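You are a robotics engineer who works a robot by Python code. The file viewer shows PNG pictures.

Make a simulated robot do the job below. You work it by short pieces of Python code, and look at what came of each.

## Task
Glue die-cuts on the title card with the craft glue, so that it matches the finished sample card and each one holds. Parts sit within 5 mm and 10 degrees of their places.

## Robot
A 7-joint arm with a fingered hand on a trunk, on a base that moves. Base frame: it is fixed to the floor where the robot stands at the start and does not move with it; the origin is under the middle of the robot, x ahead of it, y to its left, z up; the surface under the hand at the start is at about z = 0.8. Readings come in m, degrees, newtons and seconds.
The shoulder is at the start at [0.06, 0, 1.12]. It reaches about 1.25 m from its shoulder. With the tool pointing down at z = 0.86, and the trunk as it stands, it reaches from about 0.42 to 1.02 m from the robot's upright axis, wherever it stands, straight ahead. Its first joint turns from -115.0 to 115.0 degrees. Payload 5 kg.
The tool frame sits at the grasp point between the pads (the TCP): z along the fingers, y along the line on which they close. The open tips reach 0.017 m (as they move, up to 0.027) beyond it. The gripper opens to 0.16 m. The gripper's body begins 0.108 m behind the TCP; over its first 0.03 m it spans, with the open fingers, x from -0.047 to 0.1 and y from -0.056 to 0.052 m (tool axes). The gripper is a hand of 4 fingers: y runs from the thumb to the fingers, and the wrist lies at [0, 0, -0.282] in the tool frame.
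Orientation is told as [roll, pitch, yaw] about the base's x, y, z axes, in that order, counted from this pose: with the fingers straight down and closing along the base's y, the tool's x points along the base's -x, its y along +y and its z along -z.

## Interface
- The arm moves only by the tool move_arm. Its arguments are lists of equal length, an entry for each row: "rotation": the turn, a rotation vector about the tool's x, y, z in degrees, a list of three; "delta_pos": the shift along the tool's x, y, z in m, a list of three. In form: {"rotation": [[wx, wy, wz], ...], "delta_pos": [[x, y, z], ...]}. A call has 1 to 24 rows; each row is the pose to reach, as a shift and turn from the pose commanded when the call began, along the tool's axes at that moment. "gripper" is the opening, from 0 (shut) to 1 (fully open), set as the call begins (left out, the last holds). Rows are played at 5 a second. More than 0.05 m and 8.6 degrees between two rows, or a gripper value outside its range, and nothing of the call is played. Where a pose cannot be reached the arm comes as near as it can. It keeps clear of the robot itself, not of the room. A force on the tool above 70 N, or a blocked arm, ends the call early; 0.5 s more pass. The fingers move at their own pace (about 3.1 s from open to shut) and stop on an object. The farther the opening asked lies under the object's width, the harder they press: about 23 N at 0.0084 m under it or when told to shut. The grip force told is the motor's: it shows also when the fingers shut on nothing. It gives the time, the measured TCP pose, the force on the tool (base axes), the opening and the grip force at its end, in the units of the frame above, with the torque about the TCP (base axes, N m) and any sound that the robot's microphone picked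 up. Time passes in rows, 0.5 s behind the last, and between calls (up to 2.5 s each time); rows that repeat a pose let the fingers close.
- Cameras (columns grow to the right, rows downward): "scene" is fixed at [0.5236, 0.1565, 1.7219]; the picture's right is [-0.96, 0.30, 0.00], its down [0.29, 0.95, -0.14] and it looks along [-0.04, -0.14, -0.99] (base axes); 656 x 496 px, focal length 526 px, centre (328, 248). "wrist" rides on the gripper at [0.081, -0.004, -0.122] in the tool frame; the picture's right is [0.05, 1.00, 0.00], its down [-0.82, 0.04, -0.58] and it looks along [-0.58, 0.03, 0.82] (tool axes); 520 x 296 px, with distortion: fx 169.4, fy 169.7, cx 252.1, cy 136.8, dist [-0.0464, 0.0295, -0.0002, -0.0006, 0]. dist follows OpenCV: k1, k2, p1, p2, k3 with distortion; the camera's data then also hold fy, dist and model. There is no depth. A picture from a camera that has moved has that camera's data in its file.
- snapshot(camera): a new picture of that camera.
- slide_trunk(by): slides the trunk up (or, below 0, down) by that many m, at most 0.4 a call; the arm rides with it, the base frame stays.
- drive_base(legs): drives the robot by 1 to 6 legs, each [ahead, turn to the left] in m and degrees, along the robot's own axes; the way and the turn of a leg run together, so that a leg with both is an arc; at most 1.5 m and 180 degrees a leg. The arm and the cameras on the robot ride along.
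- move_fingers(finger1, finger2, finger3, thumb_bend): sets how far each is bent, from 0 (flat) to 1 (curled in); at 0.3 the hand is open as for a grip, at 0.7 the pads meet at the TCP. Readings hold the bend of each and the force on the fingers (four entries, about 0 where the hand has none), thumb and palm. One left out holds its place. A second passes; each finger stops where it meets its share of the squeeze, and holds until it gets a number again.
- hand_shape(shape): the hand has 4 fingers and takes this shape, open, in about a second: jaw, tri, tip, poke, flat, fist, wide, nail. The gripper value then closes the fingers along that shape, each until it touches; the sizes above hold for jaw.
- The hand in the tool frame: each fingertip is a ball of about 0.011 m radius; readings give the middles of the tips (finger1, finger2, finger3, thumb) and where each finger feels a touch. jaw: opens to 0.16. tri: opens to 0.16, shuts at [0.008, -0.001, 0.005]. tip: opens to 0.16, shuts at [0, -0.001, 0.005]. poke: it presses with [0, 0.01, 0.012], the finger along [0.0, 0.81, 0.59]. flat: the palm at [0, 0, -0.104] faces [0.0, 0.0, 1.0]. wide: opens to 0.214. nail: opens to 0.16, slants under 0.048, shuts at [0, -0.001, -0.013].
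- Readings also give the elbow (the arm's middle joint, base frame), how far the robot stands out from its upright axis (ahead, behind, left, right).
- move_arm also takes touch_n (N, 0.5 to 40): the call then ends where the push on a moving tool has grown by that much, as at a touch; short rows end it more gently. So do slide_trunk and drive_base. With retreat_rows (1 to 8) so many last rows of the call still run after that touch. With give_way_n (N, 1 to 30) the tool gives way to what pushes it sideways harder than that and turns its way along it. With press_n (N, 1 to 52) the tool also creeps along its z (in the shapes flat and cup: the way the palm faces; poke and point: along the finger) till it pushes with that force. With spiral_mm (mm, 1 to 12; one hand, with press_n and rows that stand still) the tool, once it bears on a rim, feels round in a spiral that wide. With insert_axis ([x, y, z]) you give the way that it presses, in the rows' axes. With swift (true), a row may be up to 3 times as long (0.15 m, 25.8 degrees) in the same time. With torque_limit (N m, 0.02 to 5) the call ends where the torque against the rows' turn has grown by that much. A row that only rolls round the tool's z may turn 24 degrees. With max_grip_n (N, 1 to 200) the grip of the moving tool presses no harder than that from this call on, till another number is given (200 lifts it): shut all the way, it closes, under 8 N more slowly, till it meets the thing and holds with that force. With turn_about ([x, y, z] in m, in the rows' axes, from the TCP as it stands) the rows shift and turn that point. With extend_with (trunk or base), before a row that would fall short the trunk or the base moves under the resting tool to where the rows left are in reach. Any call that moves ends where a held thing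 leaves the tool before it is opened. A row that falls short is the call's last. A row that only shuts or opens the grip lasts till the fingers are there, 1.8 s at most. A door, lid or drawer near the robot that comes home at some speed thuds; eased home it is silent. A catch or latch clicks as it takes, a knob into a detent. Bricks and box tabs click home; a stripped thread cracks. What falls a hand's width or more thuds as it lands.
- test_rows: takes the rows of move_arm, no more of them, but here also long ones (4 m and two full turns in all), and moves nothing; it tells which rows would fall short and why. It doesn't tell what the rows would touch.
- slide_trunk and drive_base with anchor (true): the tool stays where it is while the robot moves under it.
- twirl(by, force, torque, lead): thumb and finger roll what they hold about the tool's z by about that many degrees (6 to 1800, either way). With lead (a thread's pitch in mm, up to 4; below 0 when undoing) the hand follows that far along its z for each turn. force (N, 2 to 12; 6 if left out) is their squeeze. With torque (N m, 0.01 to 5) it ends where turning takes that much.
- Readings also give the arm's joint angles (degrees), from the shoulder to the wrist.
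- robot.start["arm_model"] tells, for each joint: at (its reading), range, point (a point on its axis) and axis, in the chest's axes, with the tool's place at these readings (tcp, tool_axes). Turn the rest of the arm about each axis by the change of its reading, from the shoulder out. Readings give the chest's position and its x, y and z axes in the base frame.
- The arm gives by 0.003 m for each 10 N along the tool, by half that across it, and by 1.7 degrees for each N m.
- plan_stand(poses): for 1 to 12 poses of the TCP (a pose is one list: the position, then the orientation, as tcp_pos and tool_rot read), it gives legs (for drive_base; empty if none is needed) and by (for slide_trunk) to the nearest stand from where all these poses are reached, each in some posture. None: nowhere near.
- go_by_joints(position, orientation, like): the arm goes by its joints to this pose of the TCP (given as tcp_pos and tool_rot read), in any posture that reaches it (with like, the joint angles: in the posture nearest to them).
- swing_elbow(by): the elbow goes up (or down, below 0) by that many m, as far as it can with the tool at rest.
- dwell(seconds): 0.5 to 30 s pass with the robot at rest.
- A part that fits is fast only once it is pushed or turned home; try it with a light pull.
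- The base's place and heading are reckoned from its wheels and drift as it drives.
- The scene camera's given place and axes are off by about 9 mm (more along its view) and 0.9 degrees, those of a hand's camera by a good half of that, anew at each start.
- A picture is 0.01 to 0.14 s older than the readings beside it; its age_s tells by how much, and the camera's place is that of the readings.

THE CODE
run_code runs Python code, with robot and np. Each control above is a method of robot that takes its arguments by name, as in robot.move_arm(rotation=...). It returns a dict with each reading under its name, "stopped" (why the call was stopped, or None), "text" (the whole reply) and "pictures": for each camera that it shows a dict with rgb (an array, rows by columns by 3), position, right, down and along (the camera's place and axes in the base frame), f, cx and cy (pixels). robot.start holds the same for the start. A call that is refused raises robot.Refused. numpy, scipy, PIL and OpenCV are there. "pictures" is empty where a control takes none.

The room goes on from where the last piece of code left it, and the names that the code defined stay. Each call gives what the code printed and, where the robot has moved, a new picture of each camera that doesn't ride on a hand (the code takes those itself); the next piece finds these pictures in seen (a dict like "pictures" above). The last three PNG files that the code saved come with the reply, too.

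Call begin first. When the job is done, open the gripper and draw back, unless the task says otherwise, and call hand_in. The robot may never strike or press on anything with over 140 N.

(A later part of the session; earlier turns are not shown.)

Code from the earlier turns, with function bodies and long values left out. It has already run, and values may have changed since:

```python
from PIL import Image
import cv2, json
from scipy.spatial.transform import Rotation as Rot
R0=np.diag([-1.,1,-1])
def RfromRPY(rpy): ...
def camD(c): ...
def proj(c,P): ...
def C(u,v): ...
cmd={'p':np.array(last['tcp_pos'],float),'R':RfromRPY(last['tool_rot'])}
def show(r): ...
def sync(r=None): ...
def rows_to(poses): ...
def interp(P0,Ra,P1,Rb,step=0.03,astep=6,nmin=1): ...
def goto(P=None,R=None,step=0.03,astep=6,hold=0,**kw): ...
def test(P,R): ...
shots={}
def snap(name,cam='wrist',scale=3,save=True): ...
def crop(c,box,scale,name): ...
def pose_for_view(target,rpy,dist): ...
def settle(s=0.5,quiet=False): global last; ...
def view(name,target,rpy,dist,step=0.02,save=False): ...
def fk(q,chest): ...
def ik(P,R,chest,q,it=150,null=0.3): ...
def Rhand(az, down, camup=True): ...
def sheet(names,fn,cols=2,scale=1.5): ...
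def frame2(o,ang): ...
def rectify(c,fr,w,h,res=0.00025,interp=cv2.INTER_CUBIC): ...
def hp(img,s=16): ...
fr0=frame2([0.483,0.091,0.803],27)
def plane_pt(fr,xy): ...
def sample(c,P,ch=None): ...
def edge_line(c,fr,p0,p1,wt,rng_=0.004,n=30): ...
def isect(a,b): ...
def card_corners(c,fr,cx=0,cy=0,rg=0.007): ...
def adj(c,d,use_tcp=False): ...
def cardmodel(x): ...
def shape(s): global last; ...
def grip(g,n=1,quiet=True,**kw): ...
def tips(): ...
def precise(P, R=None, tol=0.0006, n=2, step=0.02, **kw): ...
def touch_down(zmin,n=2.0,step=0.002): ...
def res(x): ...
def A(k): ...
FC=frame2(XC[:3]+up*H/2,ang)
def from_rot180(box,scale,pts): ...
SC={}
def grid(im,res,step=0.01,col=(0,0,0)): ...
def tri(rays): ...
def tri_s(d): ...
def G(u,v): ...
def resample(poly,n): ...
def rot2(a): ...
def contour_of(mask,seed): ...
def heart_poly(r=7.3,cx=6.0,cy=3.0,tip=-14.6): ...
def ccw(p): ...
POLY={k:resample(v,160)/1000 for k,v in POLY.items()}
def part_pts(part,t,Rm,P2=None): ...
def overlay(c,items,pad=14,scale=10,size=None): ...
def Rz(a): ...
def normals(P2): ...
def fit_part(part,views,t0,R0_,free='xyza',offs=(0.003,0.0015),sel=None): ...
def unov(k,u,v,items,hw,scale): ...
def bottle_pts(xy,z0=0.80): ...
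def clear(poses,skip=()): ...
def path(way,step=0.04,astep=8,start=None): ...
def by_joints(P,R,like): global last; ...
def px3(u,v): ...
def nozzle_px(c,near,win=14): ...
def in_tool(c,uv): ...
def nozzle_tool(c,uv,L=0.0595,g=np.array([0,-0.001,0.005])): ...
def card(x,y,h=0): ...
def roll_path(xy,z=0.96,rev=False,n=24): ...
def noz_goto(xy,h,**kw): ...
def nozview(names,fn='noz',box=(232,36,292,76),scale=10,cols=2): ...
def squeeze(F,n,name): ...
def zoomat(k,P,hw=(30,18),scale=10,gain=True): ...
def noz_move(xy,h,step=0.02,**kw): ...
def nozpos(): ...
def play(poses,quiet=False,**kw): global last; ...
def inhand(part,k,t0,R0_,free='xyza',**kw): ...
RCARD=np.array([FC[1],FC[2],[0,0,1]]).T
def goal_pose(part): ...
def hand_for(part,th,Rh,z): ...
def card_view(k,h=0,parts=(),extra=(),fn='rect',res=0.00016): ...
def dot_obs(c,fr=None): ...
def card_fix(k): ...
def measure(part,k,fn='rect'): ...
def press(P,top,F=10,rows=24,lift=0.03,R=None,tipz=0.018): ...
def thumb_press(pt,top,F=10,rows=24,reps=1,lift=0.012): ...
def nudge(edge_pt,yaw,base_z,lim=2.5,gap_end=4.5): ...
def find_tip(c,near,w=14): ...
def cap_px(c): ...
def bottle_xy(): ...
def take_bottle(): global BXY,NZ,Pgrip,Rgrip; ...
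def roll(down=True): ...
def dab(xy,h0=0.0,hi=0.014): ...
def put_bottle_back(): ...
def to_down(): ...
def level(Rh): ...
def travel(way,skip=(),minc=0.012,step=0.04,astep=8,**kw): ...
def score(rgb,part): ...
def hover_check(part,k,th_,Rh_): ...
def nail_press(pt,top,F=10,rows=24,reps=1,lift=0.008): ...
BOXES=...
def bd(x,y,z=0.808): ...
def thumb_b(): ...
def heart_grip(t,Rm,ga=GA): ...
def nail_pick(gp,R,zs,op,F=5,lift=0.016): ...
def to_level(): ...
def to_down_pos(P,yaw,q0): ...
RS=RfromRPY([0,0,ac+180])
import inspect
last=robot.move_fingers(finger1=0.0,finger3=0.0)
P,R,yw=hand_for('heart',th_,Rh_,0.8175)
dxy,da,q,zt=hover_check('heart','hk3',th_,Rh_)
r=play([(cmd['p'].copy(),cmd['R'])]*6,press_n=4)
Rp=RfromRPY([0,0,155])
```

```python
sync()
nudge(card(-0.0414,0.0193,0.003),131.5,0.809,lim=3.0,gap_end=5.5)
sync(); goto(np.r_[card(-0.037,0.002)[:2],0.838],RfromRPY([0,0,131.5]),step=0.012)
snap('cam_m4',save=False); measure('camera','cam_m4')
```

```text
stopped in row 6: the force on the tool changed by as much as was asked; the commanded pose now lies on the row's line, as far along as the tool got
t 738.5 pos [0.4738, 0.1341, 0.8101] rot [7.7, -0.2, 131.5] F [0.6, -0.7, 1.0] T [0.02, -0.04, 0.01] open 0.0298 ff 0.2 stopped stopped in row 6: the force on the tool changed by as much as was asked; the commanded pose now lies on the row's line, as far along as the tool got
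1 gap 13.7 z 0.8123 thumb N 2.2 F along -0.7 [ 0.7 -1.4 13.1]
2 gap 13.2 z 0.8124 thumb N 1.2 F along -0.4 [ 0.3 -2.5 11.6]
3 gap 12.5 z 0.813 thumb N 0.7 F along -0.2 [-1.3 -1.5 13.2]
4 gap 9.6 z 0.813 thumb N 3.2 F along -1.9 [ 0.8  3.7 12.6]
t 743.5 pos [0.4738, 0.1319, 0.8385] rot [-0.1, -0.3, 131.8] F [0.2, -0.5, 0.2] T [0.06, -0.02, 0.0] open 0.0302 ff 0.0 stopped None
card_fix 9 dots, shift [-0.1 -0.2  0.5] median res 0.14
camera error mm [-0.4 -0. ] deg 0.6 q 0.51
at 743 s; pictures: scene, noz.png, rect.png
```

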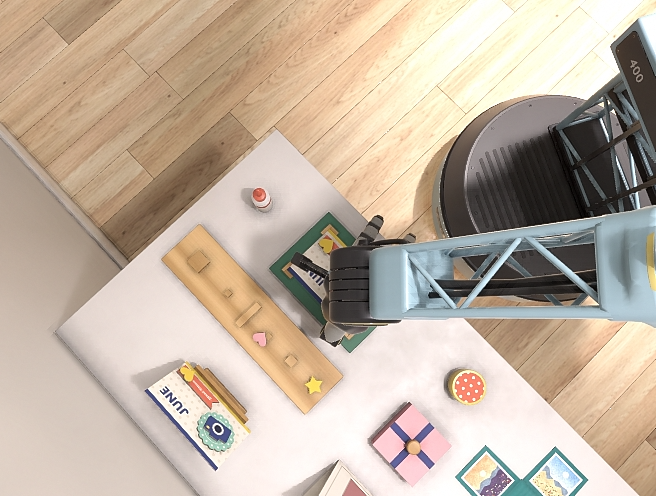

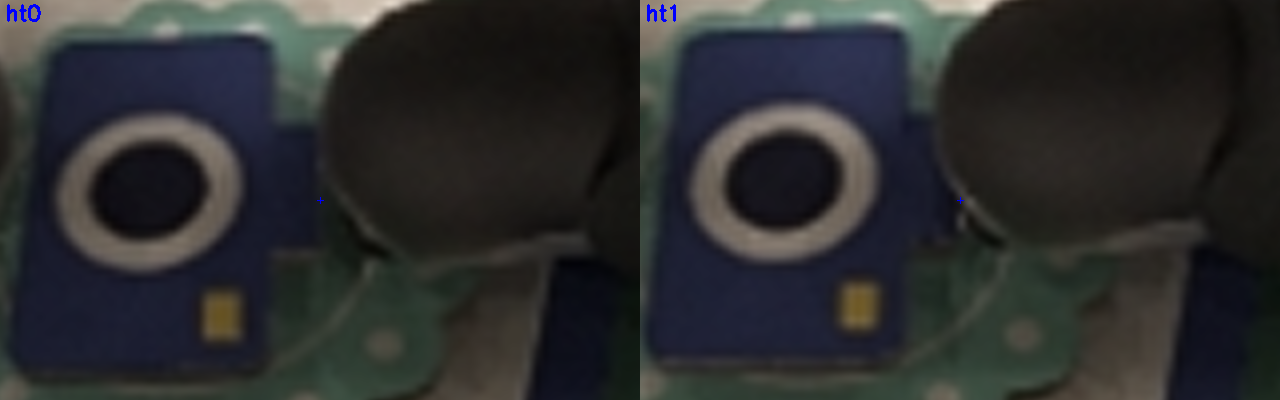

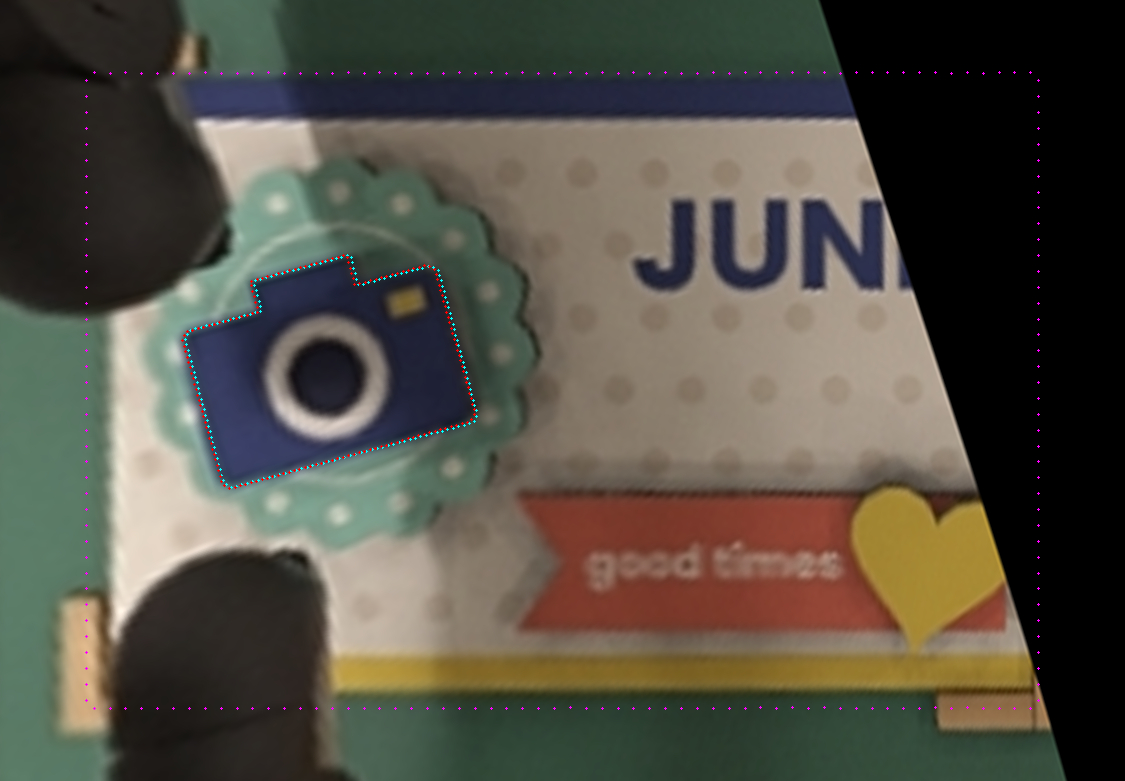

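```python
yawh=179.5
ep=card(0.0450,-0.0287,0.003)
RT=RfromRPY([0,0,yawh])@Rot.from_euler('x',-8,degrees=True).as_matrix()
ydir=RfromRPY([0,0,yawh])[:,1]; tb=np.array([0,-0.0283,-0.0133])
ctr=ep-ydir*0.0135; ctr[2]=0.809+0.0135
Pt=ctr-RT@tb
print(Pt,clear([(Pt,RT),(Pt+ydir*0.012,RT),(Pt+[0,0,0.04],RT)]))
way=[(np.r_[Pt[:2],0.845],RT)]
sync(); print(clear(path(way,0.025,6)))
print(BOXES)
```

```text
[0.4814 0.0288 0.8133] {'bottle': np.float64(0.029), 'sample': np.float64(0.18), 'gift': np.float64(0.174), 'round': np.float64(0.183)}
{'bottle': np.float64(0.029), 'sample': np.float64(0.149), 'gift': np.float64(0.134), 'round': np.float64(0.164)}
[((-0.05, -0.056, -0.167), (0.05, 0.135, -0.09)), ((-0.05, 0.0, -0.1), (0.05, 0.135, 0.017)), ((-0.025, -0.106, -0.167), (0.025, 0, -0.03)), ((-0.018, -0.075, -0.03), (0.018, 0, 0.017)), ((0, -0.04, -0.18), (0.11, 0.04, -0.1)), ((-0.07, -0.07, -0.36), (0.07, 0.07, -0.167))]
at 743 s; pictures: none, as the robot has not moved
```

```python
travel([([cmd['p'][0],cmd['p'][1],0.848],None)]+way,step=0.025,astep=6,quiet=True)
nudge(ep,yawh,0.809,lim=2.7,gap_end=5.0)
sync(); goto(np.r_[P[:2],0.835],Rp,step=0.012,astep=6)
snap('hk7',save=False); measure('heart','hk7')
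```

```text
stopped in row 6: the force on the tool changed by as much as was asked; the commanded pose now lies on the row's line, as far along as the tool got
t 749.6 pos [0.4822, 0.0284, 0.8138] rot [8.0, 0.2, 179.2] F [0.0, -0.2, 2.2] T [0.05, 0.0, 0.01] open 0.0298 ff 0.1 stopped stopped in row 6: the force on the tool changed by as much as was asked; the commanded pose now lies on the row's line, as far along as the tool got
1 gap 11.9 z 0.8145 thumb N 3.2 F along 0.5 [ 7.9  8.3 12.6]
t 753.0 pos [0.4908, 0.0333, 0.8342] rot [0.3, -0.2, 155.1] F [-0.7, 0.4, 0.8] T [0.01, 0.0, -0.02] open 0.0302 ff 0.0 stopped None
card_fix 9 dots, shift [-1.   1.5 -0.5] median res 0.27
heart error mm [1.2 1. ] deg 3.9 q 0.48
at 753 s; pictures: scene, noz.png, rect.png
```

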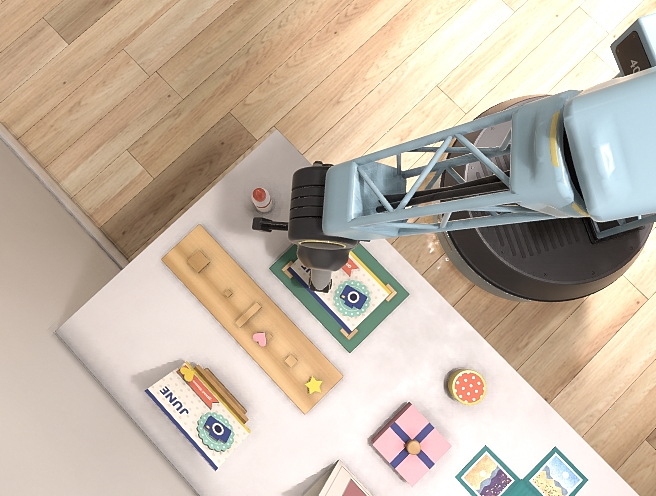

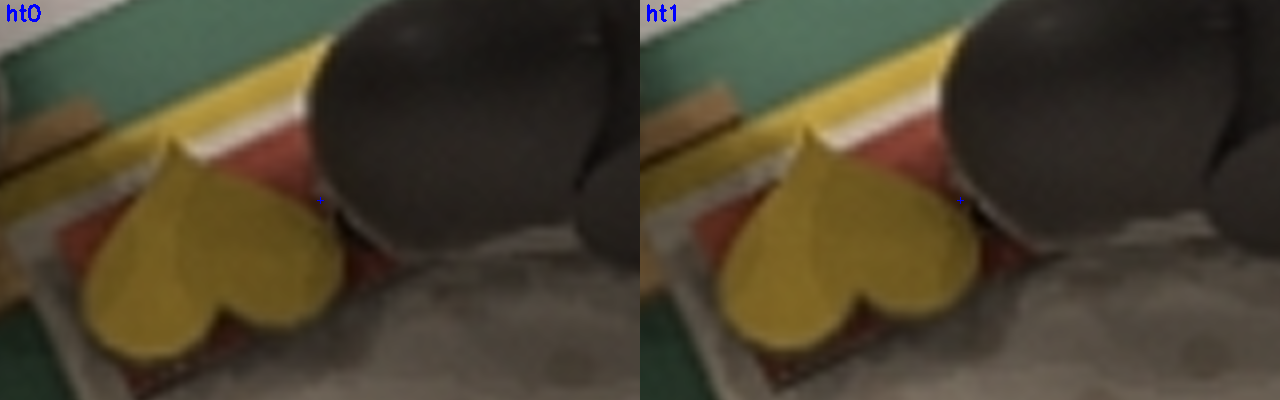

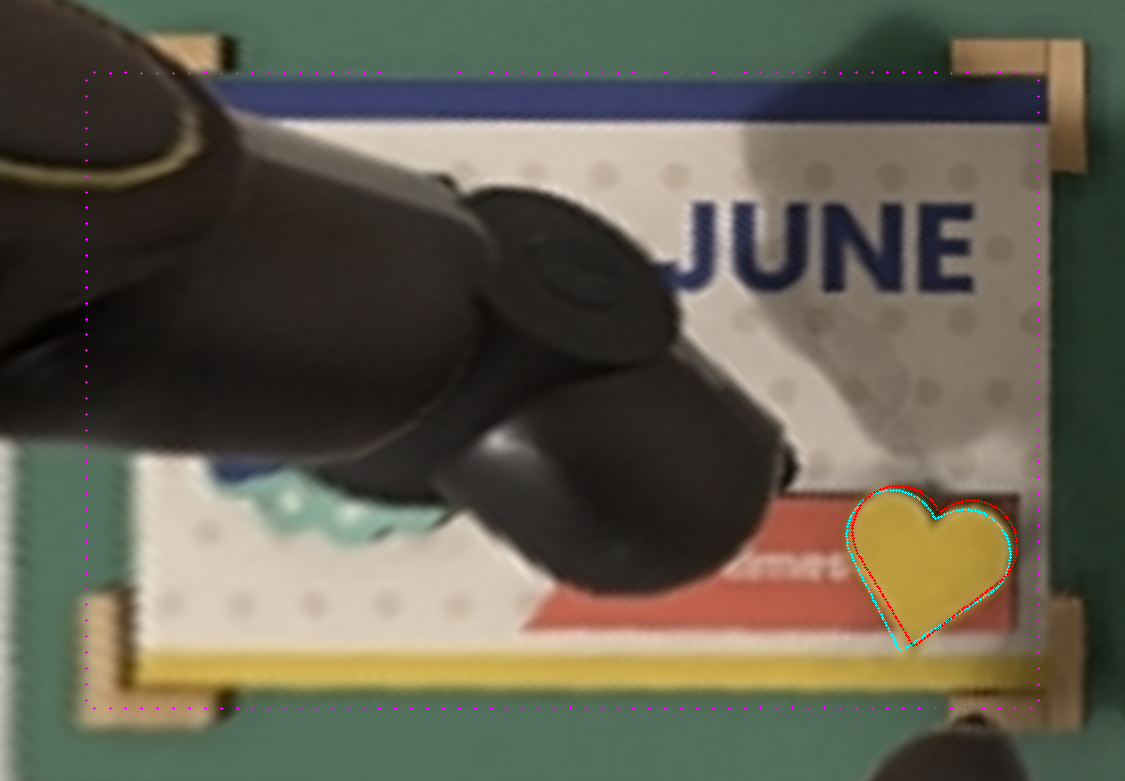

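```python
ep2=ep-ydir*0.005+RCARD@np.array([0,-0.0035,0])
sync(); travel([(np.r_[Pt[:2],0.845],RT)],step=0.025,astep=6,quiet=True)
nudge(ep2,yawh,0.809,lim=2.9,gap_end=0.5)
sync(); goto(np.r_[P[:2],0.835],Rp,step=0.012,astep=6)
snap('hk8',save=False); measure('heart','hk8')
```

```text
stopped in row 6: the force on the tool changed by as much as was asked; the commanded pose now lies on the row's line, as far along as the tool got
t 758.2 pos [0.4776, 0.0333, 0.8124] rot [8.1, 0.3, 179.6] F [0.0, -0.5, 1.2] T [0.04, 0.01, -0.01] open 0.0303 ff 0.0 stopped stopped in row 6: the force on the tool changed by as much as was asked; the commanded pose now lies on the row's line, as far along as the tool got
1 gap 13.5 z 0.8112 thumb N 0.7 F along 0.3 [ 0.5 -1.3 12. ]
2 gap 13.6 z 0.8129 thumb N 1.8 F along -0.9 [ 0.6 -1.9 11.9]
3 gap 9.7 z 0.8128 thumb N 0.4 F along -0.4 [ 0.9 -1.8 13. ]
4 gap 9.5 z 0.8124 thumb N 1.8 F along -1.1 [ 1.1 -1.  13. ]
5 gap 8.4 z 0.8115 thumb N 0.9 F along -1.2 [-0.1 -0.4 12.2]
6 gap 6.9 z 0.8125 thumb N 1.2 F along 0.1 [ 1.6 -0.7 12.1]
7 gap 6.1 z 0.8125 thumb N 2.3 F along -2.0 [ 4.8  4.9 12.4]
8 gap 6.1 z 0.8128 thumb N 4.3 F along -3.3 [ 5.7  7.1 12.5]
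t 766.1 pos [0.4892, 0.0355, 0.8344] rot [0.2, 0.1, 154.6] F [-0.2, -0.4, 0.4] T [0.01, -0.04, 0.0] open 0.0299 ff 0.1 stopped None
card_fix 9 dots, shift [-0.6 -0.8  1. ] median res 0.02
heart error mm [1.5 1.3] deg 4.5 q 0.5
at 766 s; pictures: scene, noz.png, rect.png
```

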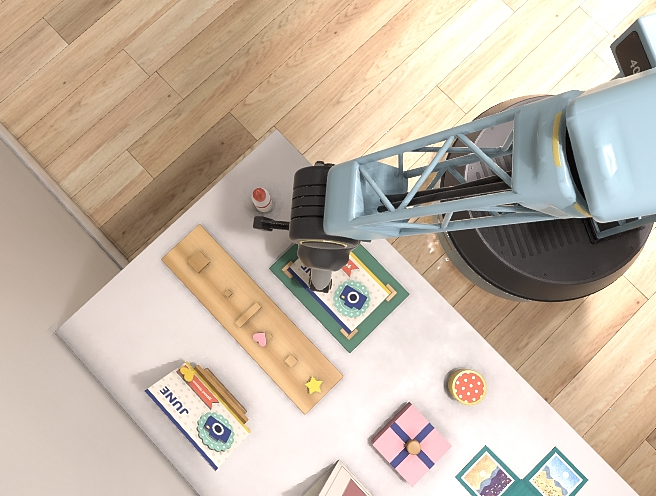

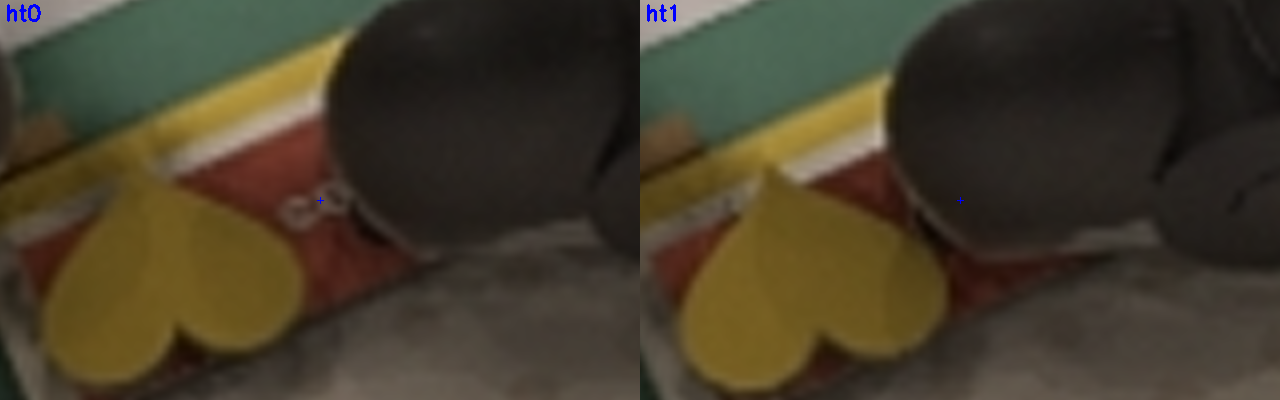

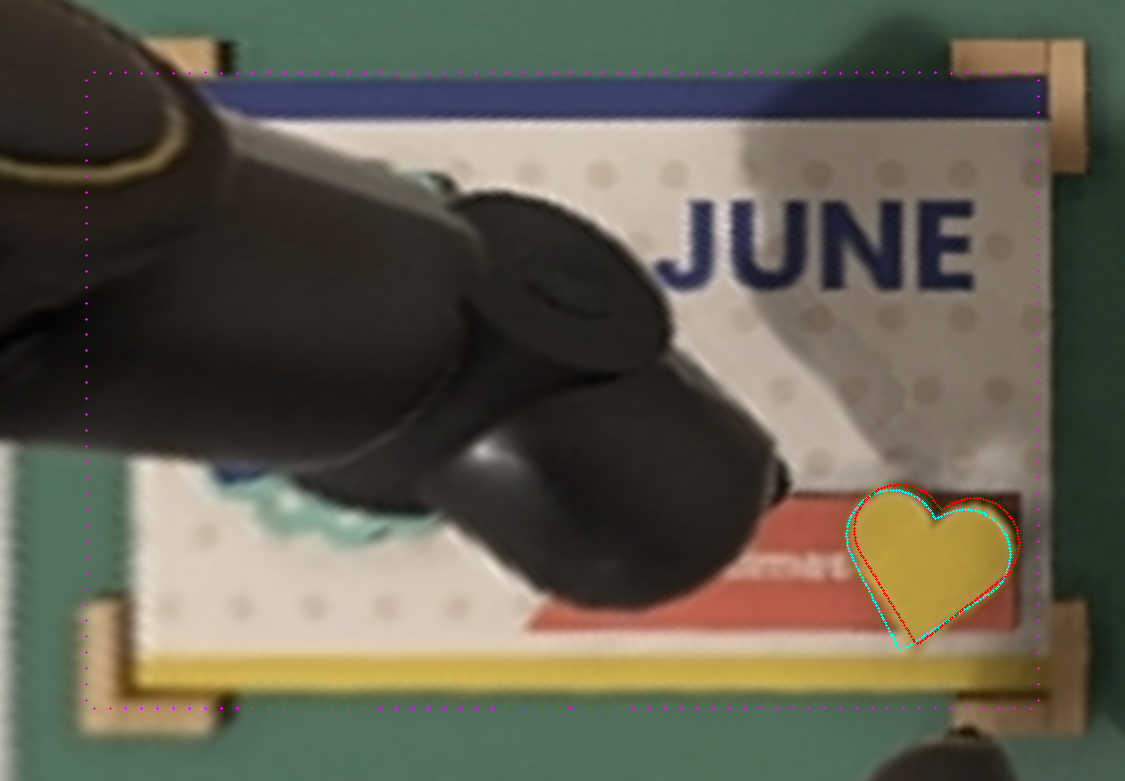

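```python
sync()
Rv=RfromRPY([0,0,116.5])
travel([([cmd['p'][0],cmd['p'][1],0.87],None),(np.r_[card(-0.045,0.0)[:2],0.885],Rv)],step=0.025,astep=6,quiet=True)
grip(0.11/0.16,8)
snap('fin1')
for p_ in ['doily','banner','camera','heart']:
    measure(p_,'fin1')
card_view(card_fix('fin1'),0.003,[],[])
```

```text
card_fix 13 dots, shift [ 0.2  0.9 -0.1] median res 0.2
doily error mm [0.6 1.3] deg -0.3 q 0.48
card_fix 13 dots, shift [ 0.2  0.9 -0.1] median res 0.2
banner error mm [-0.1  0.1] deg 0.0 q 0.59
card_fix 13 dots, shift [ 0.2  0.9 -0.1] median res 0.2
camera error mm [-0.1  0.2] deg -0.1 q 0.46
card_fix 13 dots, shift [ 0.2  0.9 -0.1] median res 0.2
heart error mm [2.2 1.5] deg 21.9 q 0.23
card_fix 13 dots, shift [ 0.2  0.9 -0.1] median res 0.2
at 772 s; pictures: scene, fin1.png, rect.png
```

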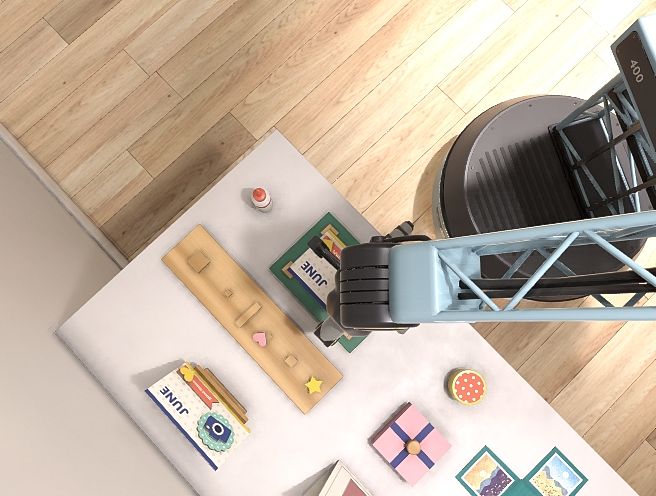

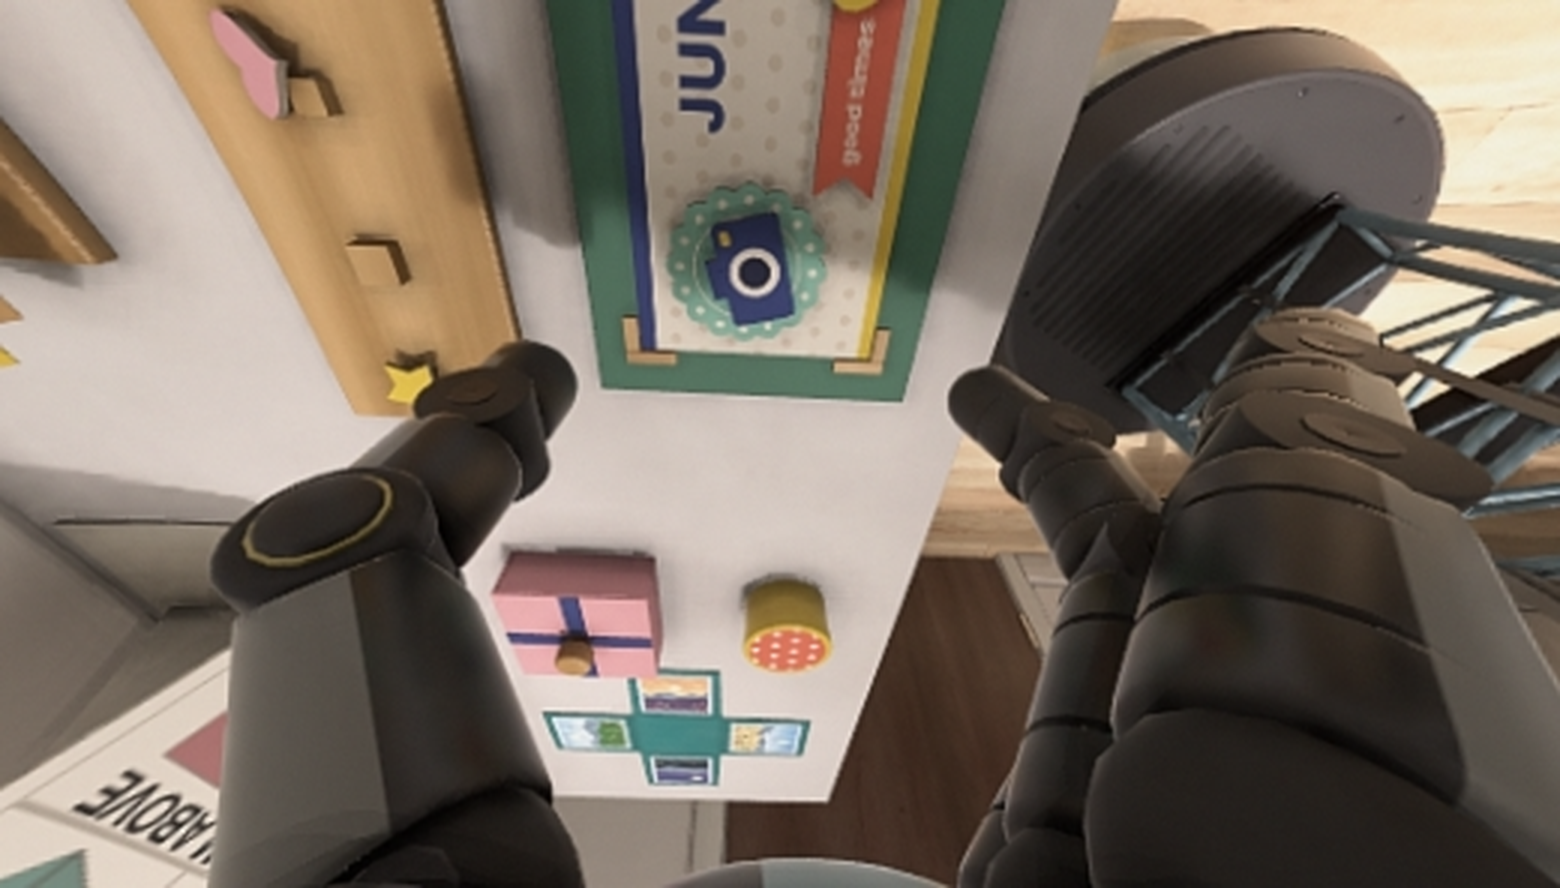

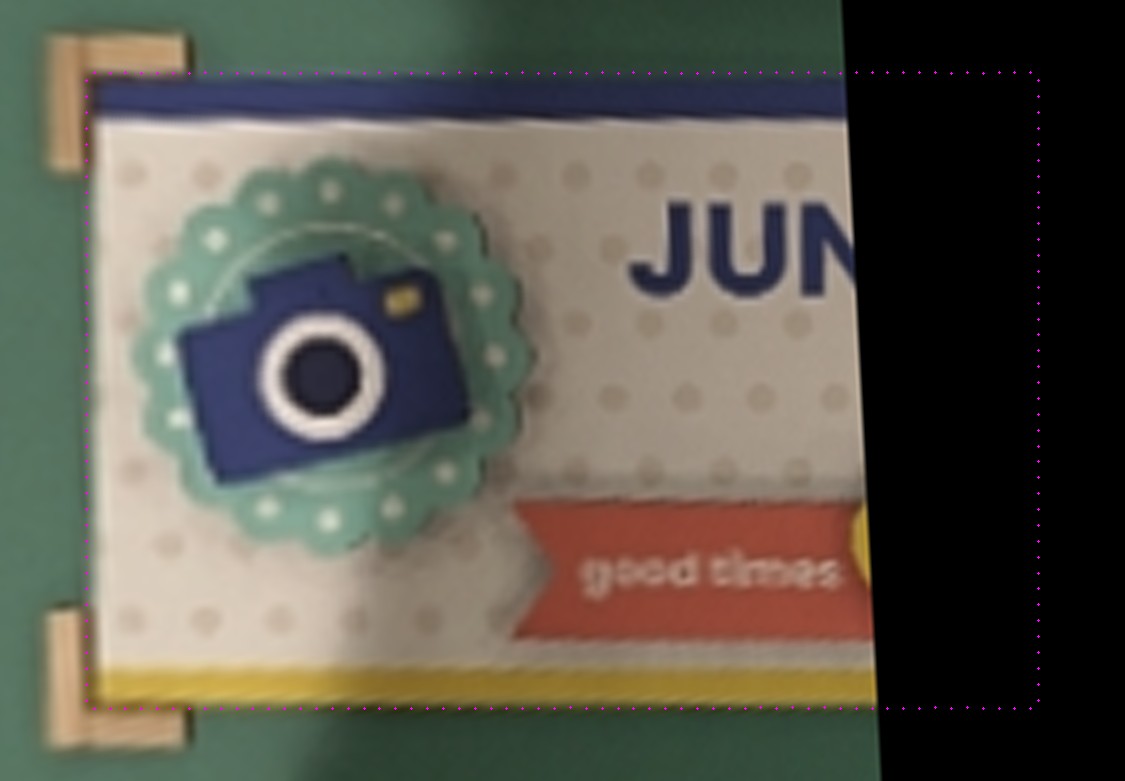

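```python
sync()
travel([(np.r_[card(0.012,0.0)[:2],0.885],Rv)],step=0.025,astep=6,quiet=True)
snap('fin2')
for p_ in ['doily','banner','camera','heart']:
    measure(p_,'fin2')
card_view(card_fix('fin2'),0.006,['heart','camera'],[])
print(list(shots.keys())[:70])
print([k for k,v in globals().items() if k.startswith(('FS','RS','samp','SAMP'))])
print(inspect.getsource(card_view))
```

```text
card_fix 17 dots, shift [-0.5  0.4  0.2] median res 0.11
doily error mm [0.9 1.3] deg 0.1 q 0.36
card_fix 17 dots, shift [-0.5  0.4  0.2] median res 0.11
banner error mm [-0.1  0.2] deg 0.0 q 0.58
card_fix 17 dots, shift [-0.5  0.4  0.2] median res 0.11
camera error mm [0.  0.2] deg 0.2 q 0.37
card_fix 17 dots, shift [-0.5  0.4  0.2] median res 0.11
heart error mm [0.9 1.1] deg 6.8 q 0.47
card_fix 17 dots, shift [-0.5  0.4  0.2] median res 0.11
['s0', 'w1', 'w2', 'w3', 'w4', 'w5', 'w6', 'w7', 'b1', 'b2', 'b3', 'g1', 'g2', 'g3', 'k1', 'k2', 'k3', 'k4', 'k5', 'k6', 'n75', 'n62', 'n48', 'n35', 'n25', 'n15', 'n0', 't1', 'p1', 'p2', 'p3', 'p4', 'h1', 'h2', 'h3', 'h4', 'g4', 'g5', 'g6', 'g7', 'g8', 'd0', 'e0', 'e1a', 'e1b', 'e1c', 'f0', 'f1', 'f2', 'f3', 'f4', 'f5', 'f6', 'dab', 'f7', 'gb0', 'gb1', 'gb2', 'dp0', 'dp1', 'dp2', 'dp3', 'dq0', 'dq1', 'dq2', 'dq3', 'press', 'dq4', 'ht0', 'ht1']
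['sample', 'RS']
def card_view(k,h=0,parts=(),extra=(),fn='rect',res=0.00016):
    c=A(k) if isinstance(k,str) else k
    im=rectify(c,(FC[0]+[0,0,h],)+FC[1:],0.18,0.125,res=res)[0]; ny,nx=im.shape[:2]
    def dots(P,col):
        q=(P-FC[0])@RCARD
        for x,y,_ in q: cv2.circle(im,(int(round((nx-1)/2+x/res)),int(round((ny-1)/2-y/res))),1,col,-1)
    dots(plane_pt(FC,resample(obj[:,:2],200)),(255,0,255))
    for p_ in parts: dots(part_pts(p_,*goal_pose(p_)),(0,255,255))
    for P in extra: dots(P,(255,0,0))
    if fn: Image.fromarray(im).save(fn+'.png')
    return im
at 773 s; pictures: scene, fin2.png, rect.png
```

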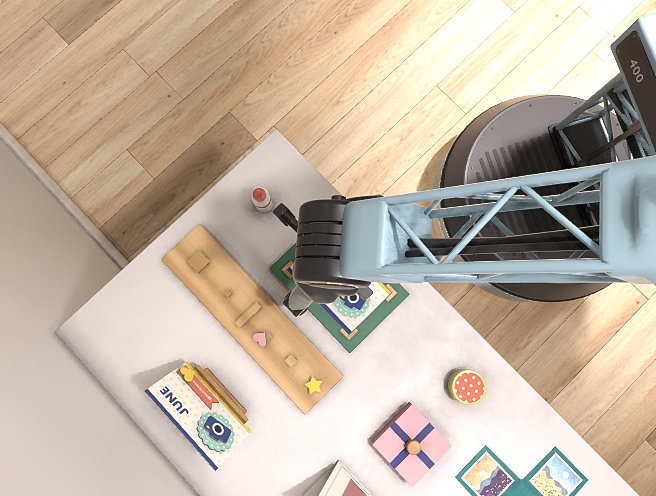

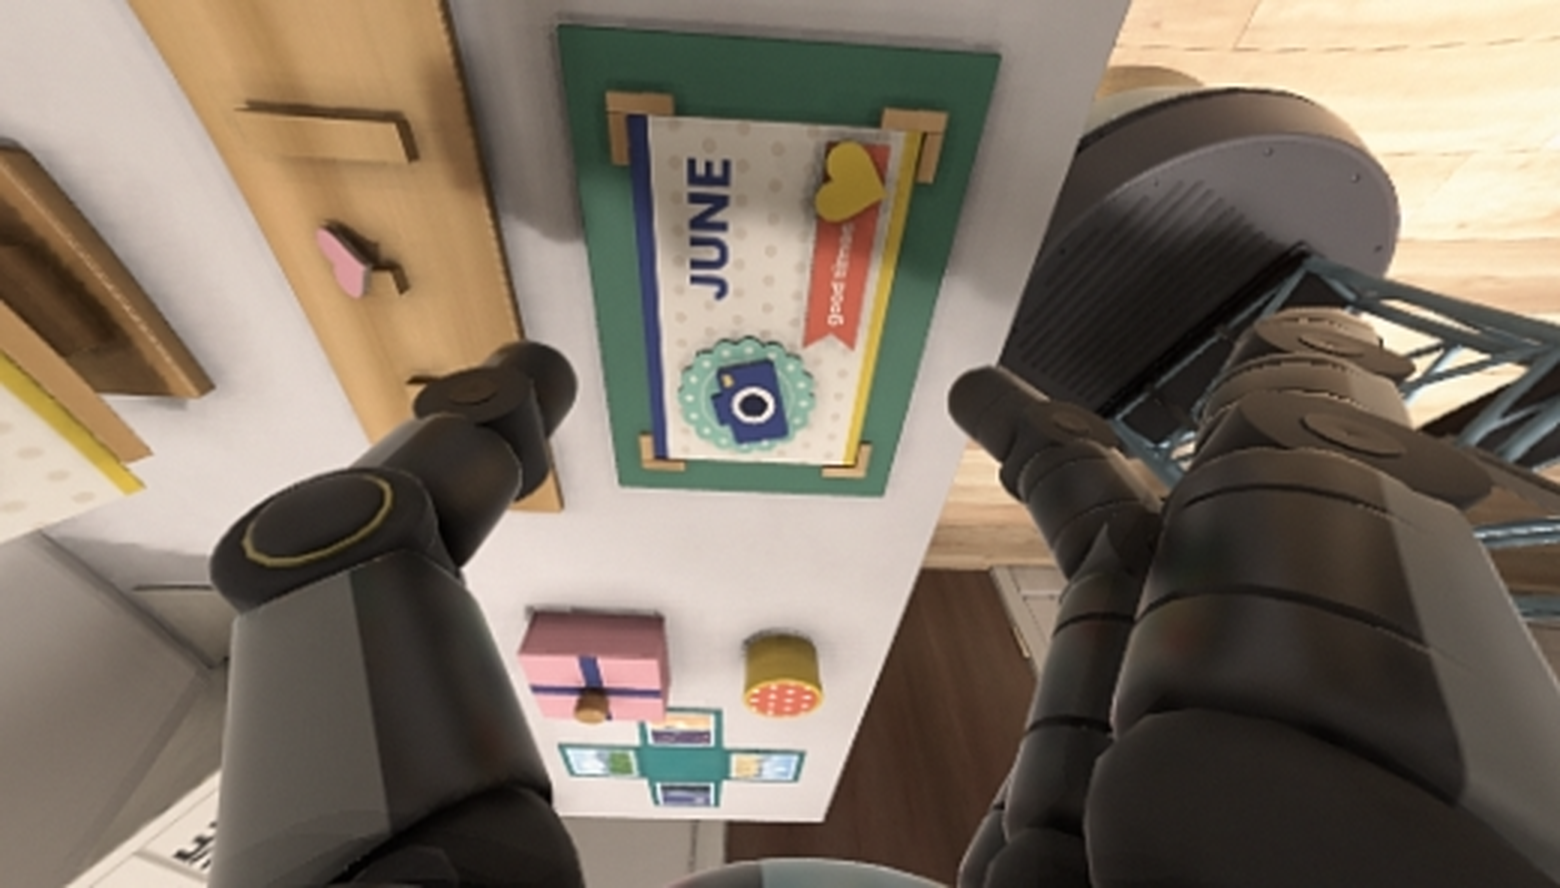

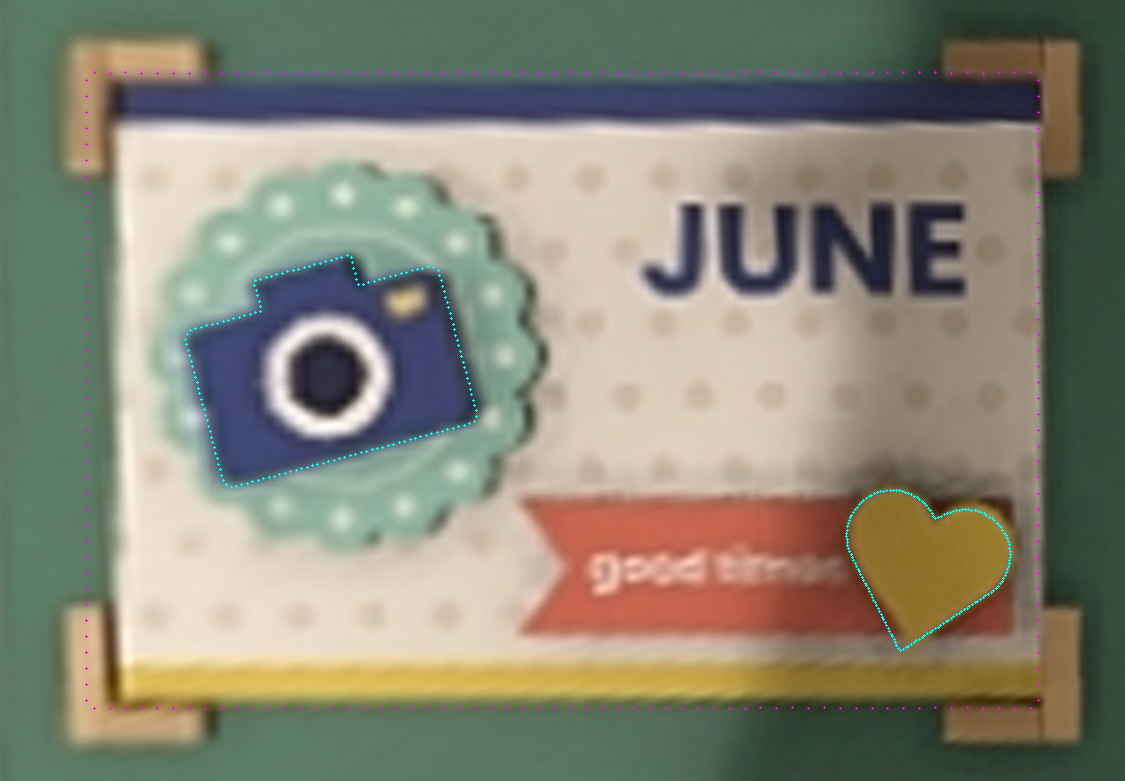

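```python
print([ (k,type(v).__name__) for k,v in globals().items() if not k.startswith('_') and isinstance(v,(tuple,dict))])
print(RS)
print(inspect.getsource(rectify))
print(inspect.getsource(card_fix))
ims=[np.array(Image.fromarray(shots[k]['rgb'])) for k in ['w1','w2','w3','w4','w5','w6','w7','b1','b2']]
Image.fromarray(np.vstack([np.hstack(ims[i:i+3]) for i in (0,3,6)])).save('noz.png')
```

```text
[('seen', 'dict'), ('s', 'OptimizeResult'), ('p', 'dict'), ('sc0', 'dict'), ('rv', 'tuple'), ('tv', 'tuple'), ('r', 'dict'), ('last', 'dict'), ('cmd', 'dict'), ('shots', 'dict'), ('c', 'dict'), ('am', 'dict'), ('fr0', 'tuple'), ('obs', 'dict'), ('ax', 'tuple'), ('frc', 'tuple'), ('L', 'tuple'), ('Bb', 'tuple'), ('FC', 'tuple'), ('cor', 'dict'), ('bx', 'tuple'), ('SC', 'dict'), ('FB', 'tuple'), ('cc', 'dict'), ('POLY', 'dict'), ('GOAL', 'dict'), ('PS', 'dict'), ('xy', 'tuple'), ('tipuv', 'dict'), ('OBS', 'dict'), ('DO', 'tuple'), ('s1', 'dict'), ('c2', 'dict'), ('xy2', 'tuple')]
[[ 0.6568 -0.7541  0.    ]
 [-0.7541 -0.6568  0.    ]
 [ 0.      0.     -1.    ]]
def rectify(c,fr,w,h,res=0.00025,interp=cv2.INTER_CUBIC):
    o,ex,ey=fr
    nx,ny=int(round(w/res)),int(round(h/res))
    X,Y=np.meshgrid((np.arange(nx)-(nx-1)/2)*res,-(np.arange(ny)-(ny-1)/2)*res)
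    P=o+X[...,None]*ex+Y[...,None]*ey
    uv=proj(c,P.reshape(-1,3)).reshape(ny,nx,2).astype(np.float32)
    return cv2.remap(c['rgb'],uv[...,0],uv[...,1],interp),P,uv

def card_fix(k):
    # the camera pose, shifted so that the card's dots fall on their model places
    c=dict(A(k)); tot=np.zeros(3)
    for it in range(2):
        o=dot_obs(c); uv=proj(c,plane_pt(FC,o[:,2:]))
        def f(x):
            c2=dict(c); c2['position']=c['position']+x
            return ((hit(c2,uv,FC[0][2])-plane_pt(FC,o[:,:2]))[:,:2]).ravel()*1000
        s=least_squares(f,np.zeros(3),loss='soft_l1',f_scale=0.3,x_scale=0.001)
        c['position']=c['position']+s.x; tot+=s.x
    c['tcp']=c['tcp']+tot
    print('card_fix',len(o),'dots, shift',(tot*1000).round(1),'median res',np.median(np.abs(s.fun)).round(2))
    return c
at 773 s; pictures: noz.png
```

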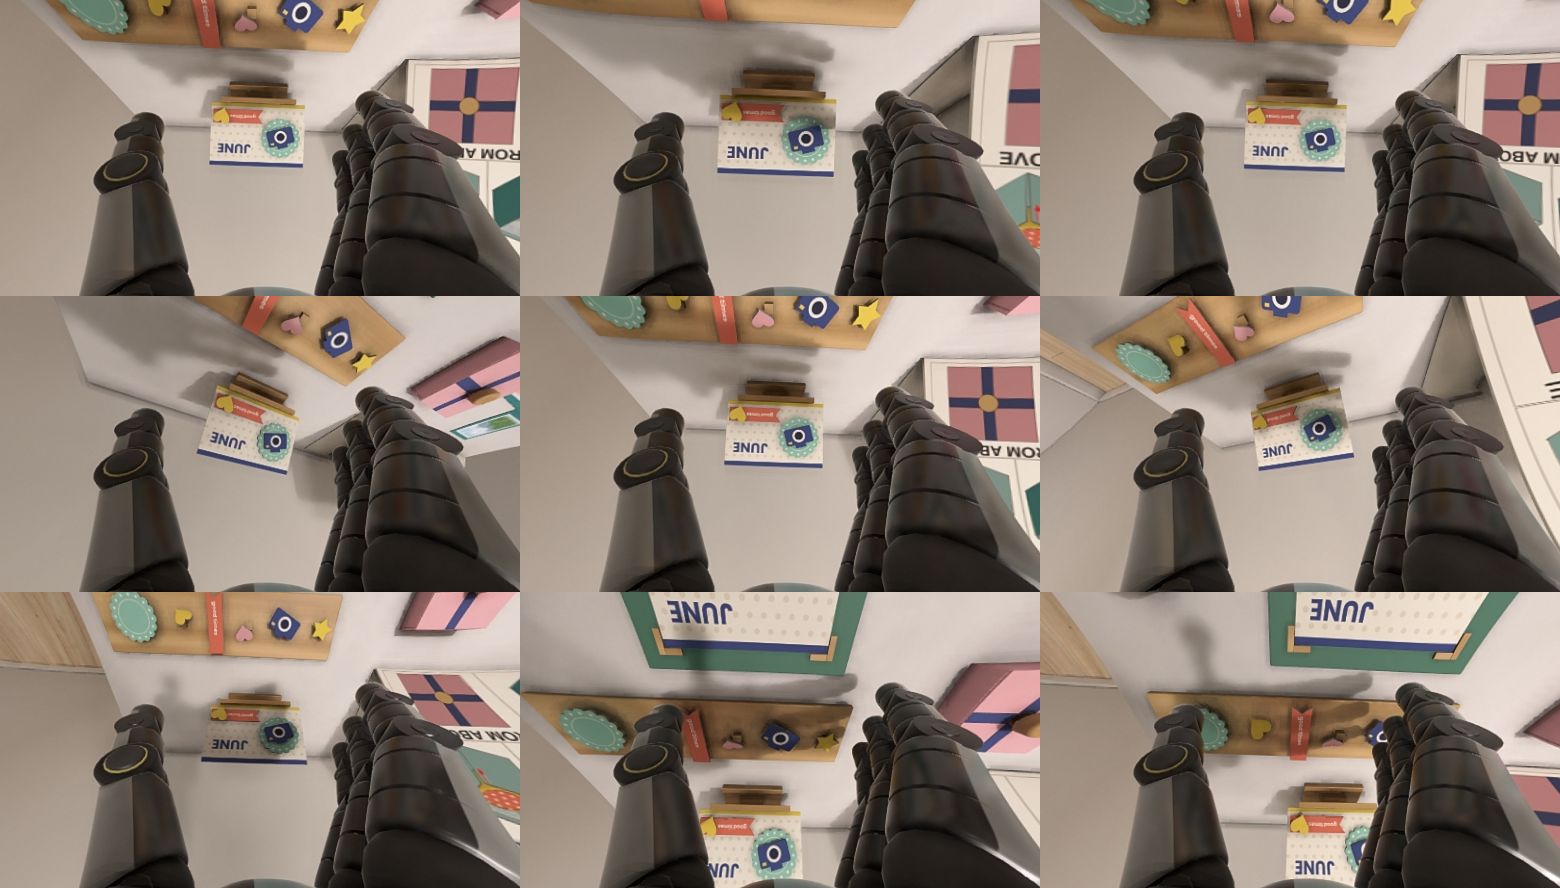

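```python
for k,v in SC.items(): print(k, type(v), (v.keys() if isinstance(v,dict) else [np.shape(x) for x in v] if isinstance(v,(tuple,list)) else np.shape(v)))
print(fr0)
print(POLY['heart'][::10] if hasattr(POLY['heart'],'__len__') else POLY['heart'])
```

```text
w2 <class 'tuple'> [(3,), (3,), (3,), (3,)]
w4 <class 'tuple'> [(3,), (3,), (3,), (3,)]
w5 <class 'tuple'> [(3,), (3,), (3,), (3,)]
w6 <class 'tuple'> [(3,), (3,), (3,), (3,)]
w7 <class 'tuple'> [(3,), (3,), (3,), (3,)]
(array([0.483, 0.091, 0.803]), array([ 0.454, -0.891,  0.   ]), array([0.891, 0.454, 0.   ]))
[[-0.0068  0.0102]
 [-0.0112  0.0081]
 [-0.0133  0.0035]
 [-0.0119 -0.0013]
 [-0.0086 -0.0051]
 [-0.0052 -0.0088]
 [-0.0018 -0.0126]
 [ 0.0018 -0.0126]
 [ 0.0052 -0.0088]
 [ 0.0086 -0.0051]
 [ 0.0119 -0.0013]
 [ 0.0133  0.0035]
 [ 0.0112  0.0081]
 [ 0.0068  0.0102]
 [ 0.0019  0.009 ]
 [-0.0019  0.009 ]]
at 773 s; pictures: none, as the robot has not moved
```

```python
print(SC['w2'])
def samp_frame(k,h):
    o,ex,ey,n=SC[k]
    c=A(k)
    if (c['position']-o)@n<0: n=-n
    return (o+n*h,ex,ey)
res=0.00016
a=rectify(A('w2'),samp_frame('w2',0.006),0.18,0.125,res=res)[0]
b=card_view(card_fix('fin2'),0.006,[],[],fn=None)
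Image.fromarray(np.hstack([a,b])).resize((1600,555),Image.LANCZOS).save('rect.png')
tiles=[]
def heart_tile(c,fr):
    o,ex,ey=fr; im=rectify(c,(o+ex*0.0578+ey*(-0.0277),ex,ey),0.04,0.04,res=0.0001)[0]; return im
T={}
for k in ['w2','w4','w5','w6']:
    T[k]=heart_tile(A(k),samp_frame(k,0.006))
for k in ['hk6','hk7','hk8','fin2']:
    T[k]=heart_tile(card_fix(k),(FC[0]+[0,0,0.006],)+FC[1:])
poly=np.array(POLY['heart'])[:,:2]
def hmask(x,y,a,s=1.0):
    ca,sa=np.cos(np.radians(a)),np.sin(np.radians(a))
    Q=(poly*s)@np.array([[ca,sa],[-sa,ca]])*1e4+[x*10,y*10]
    m=np.zeros((400,400),np.uint8); cv2.fillPoly(m,[np.round(np.c_[199.5+Q[:,0],199.5-Q[:,1]]*16).astype(np.int32)],255,cv2.LINE_AA,4); return m/255.,Q
from scipy.optimize import minimize
out=[]
for k,im in T.items():
    f=im.astype(float)+3; lg=np.log(f)
    ch1=lg[...,1]-lg[...,2]   # green over blue: high on the yellow face only
    ins=np.median(ch1[170:230,170:230]); sc=np.clip((ch1-0.15)/(ins-0.15),0,1)*(f[...,1]>0.55*np.median(f[170:230,170:230,1]))
    sc[335:]*=0
    def cost(x): return ((cv2.GaussianBlur(hmask(*x)[0],(0,0),5)-sc)**2).mean()
    s=minimize(cost,[0.3,0.3,-13,1.0],method='Nelder-Mead',options=dict(initial_simplex=np.array([0.3,0.3,-13,1.0])+np.vstack([np.zeros(4),np.diag([1,1,5,0.05])]),xatol=0.02,fatol=1e-7))
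    print(k,s.x.round(2))
    im=im.copy()
    for x,y in hmask(*s.x)[1][::2]: cv2.circle(im,(int(round(199.5+x)),int(round(199.5-y))),1,(0,255,255),-1)
    out.append(im)
Image.fromarray(np.vstack([np.hstack(out[:4]),np.hstack(out[4:])])).save('ov.png')
```

```text
(array([0.7513, 0.2312, 0.8848]), array([ 0.4561, -0.8899, -0.0077]), array([0.443 , 0.2195, 0.8692]), array([-0.7718, -0.3998,  0.4944]))
card_fix 17 dots, shift [-0.5  0.4  0.2] median res 0.11
card_fix 11 dots, shift [-0.5 -0.2  0.5] median res 0.11
card_fix 9 dots, shift [-1.   1.5 -0.5] median res 0.27
card_fix 9 dots, shift [-0.6 -0.8  1. ] median res 0.02
card_fix 17 dots, shift [-0.5  0.4  0.2] median res 0.11
w2 [ -0.29  -0.41 -13.27   0.99]
w4 [ -0.4   -0.55 -13.91   1.02]
w5 [ -0.13  -0.01 -13.45   1.  ]
w6 [  0.1   -0.42 -15.01   0.98]
hk6 [  0.54   0.13 -10.86   1.  ]
hk7 [  0.31  -0.08 -11.07   0.99]
hk8 [  0.48   0.12 -11.35   1.  ]
fin2 [  0.69   0.38 -10.68   1.  ]
at 773 s; pictures: rect.png, ov.png
```

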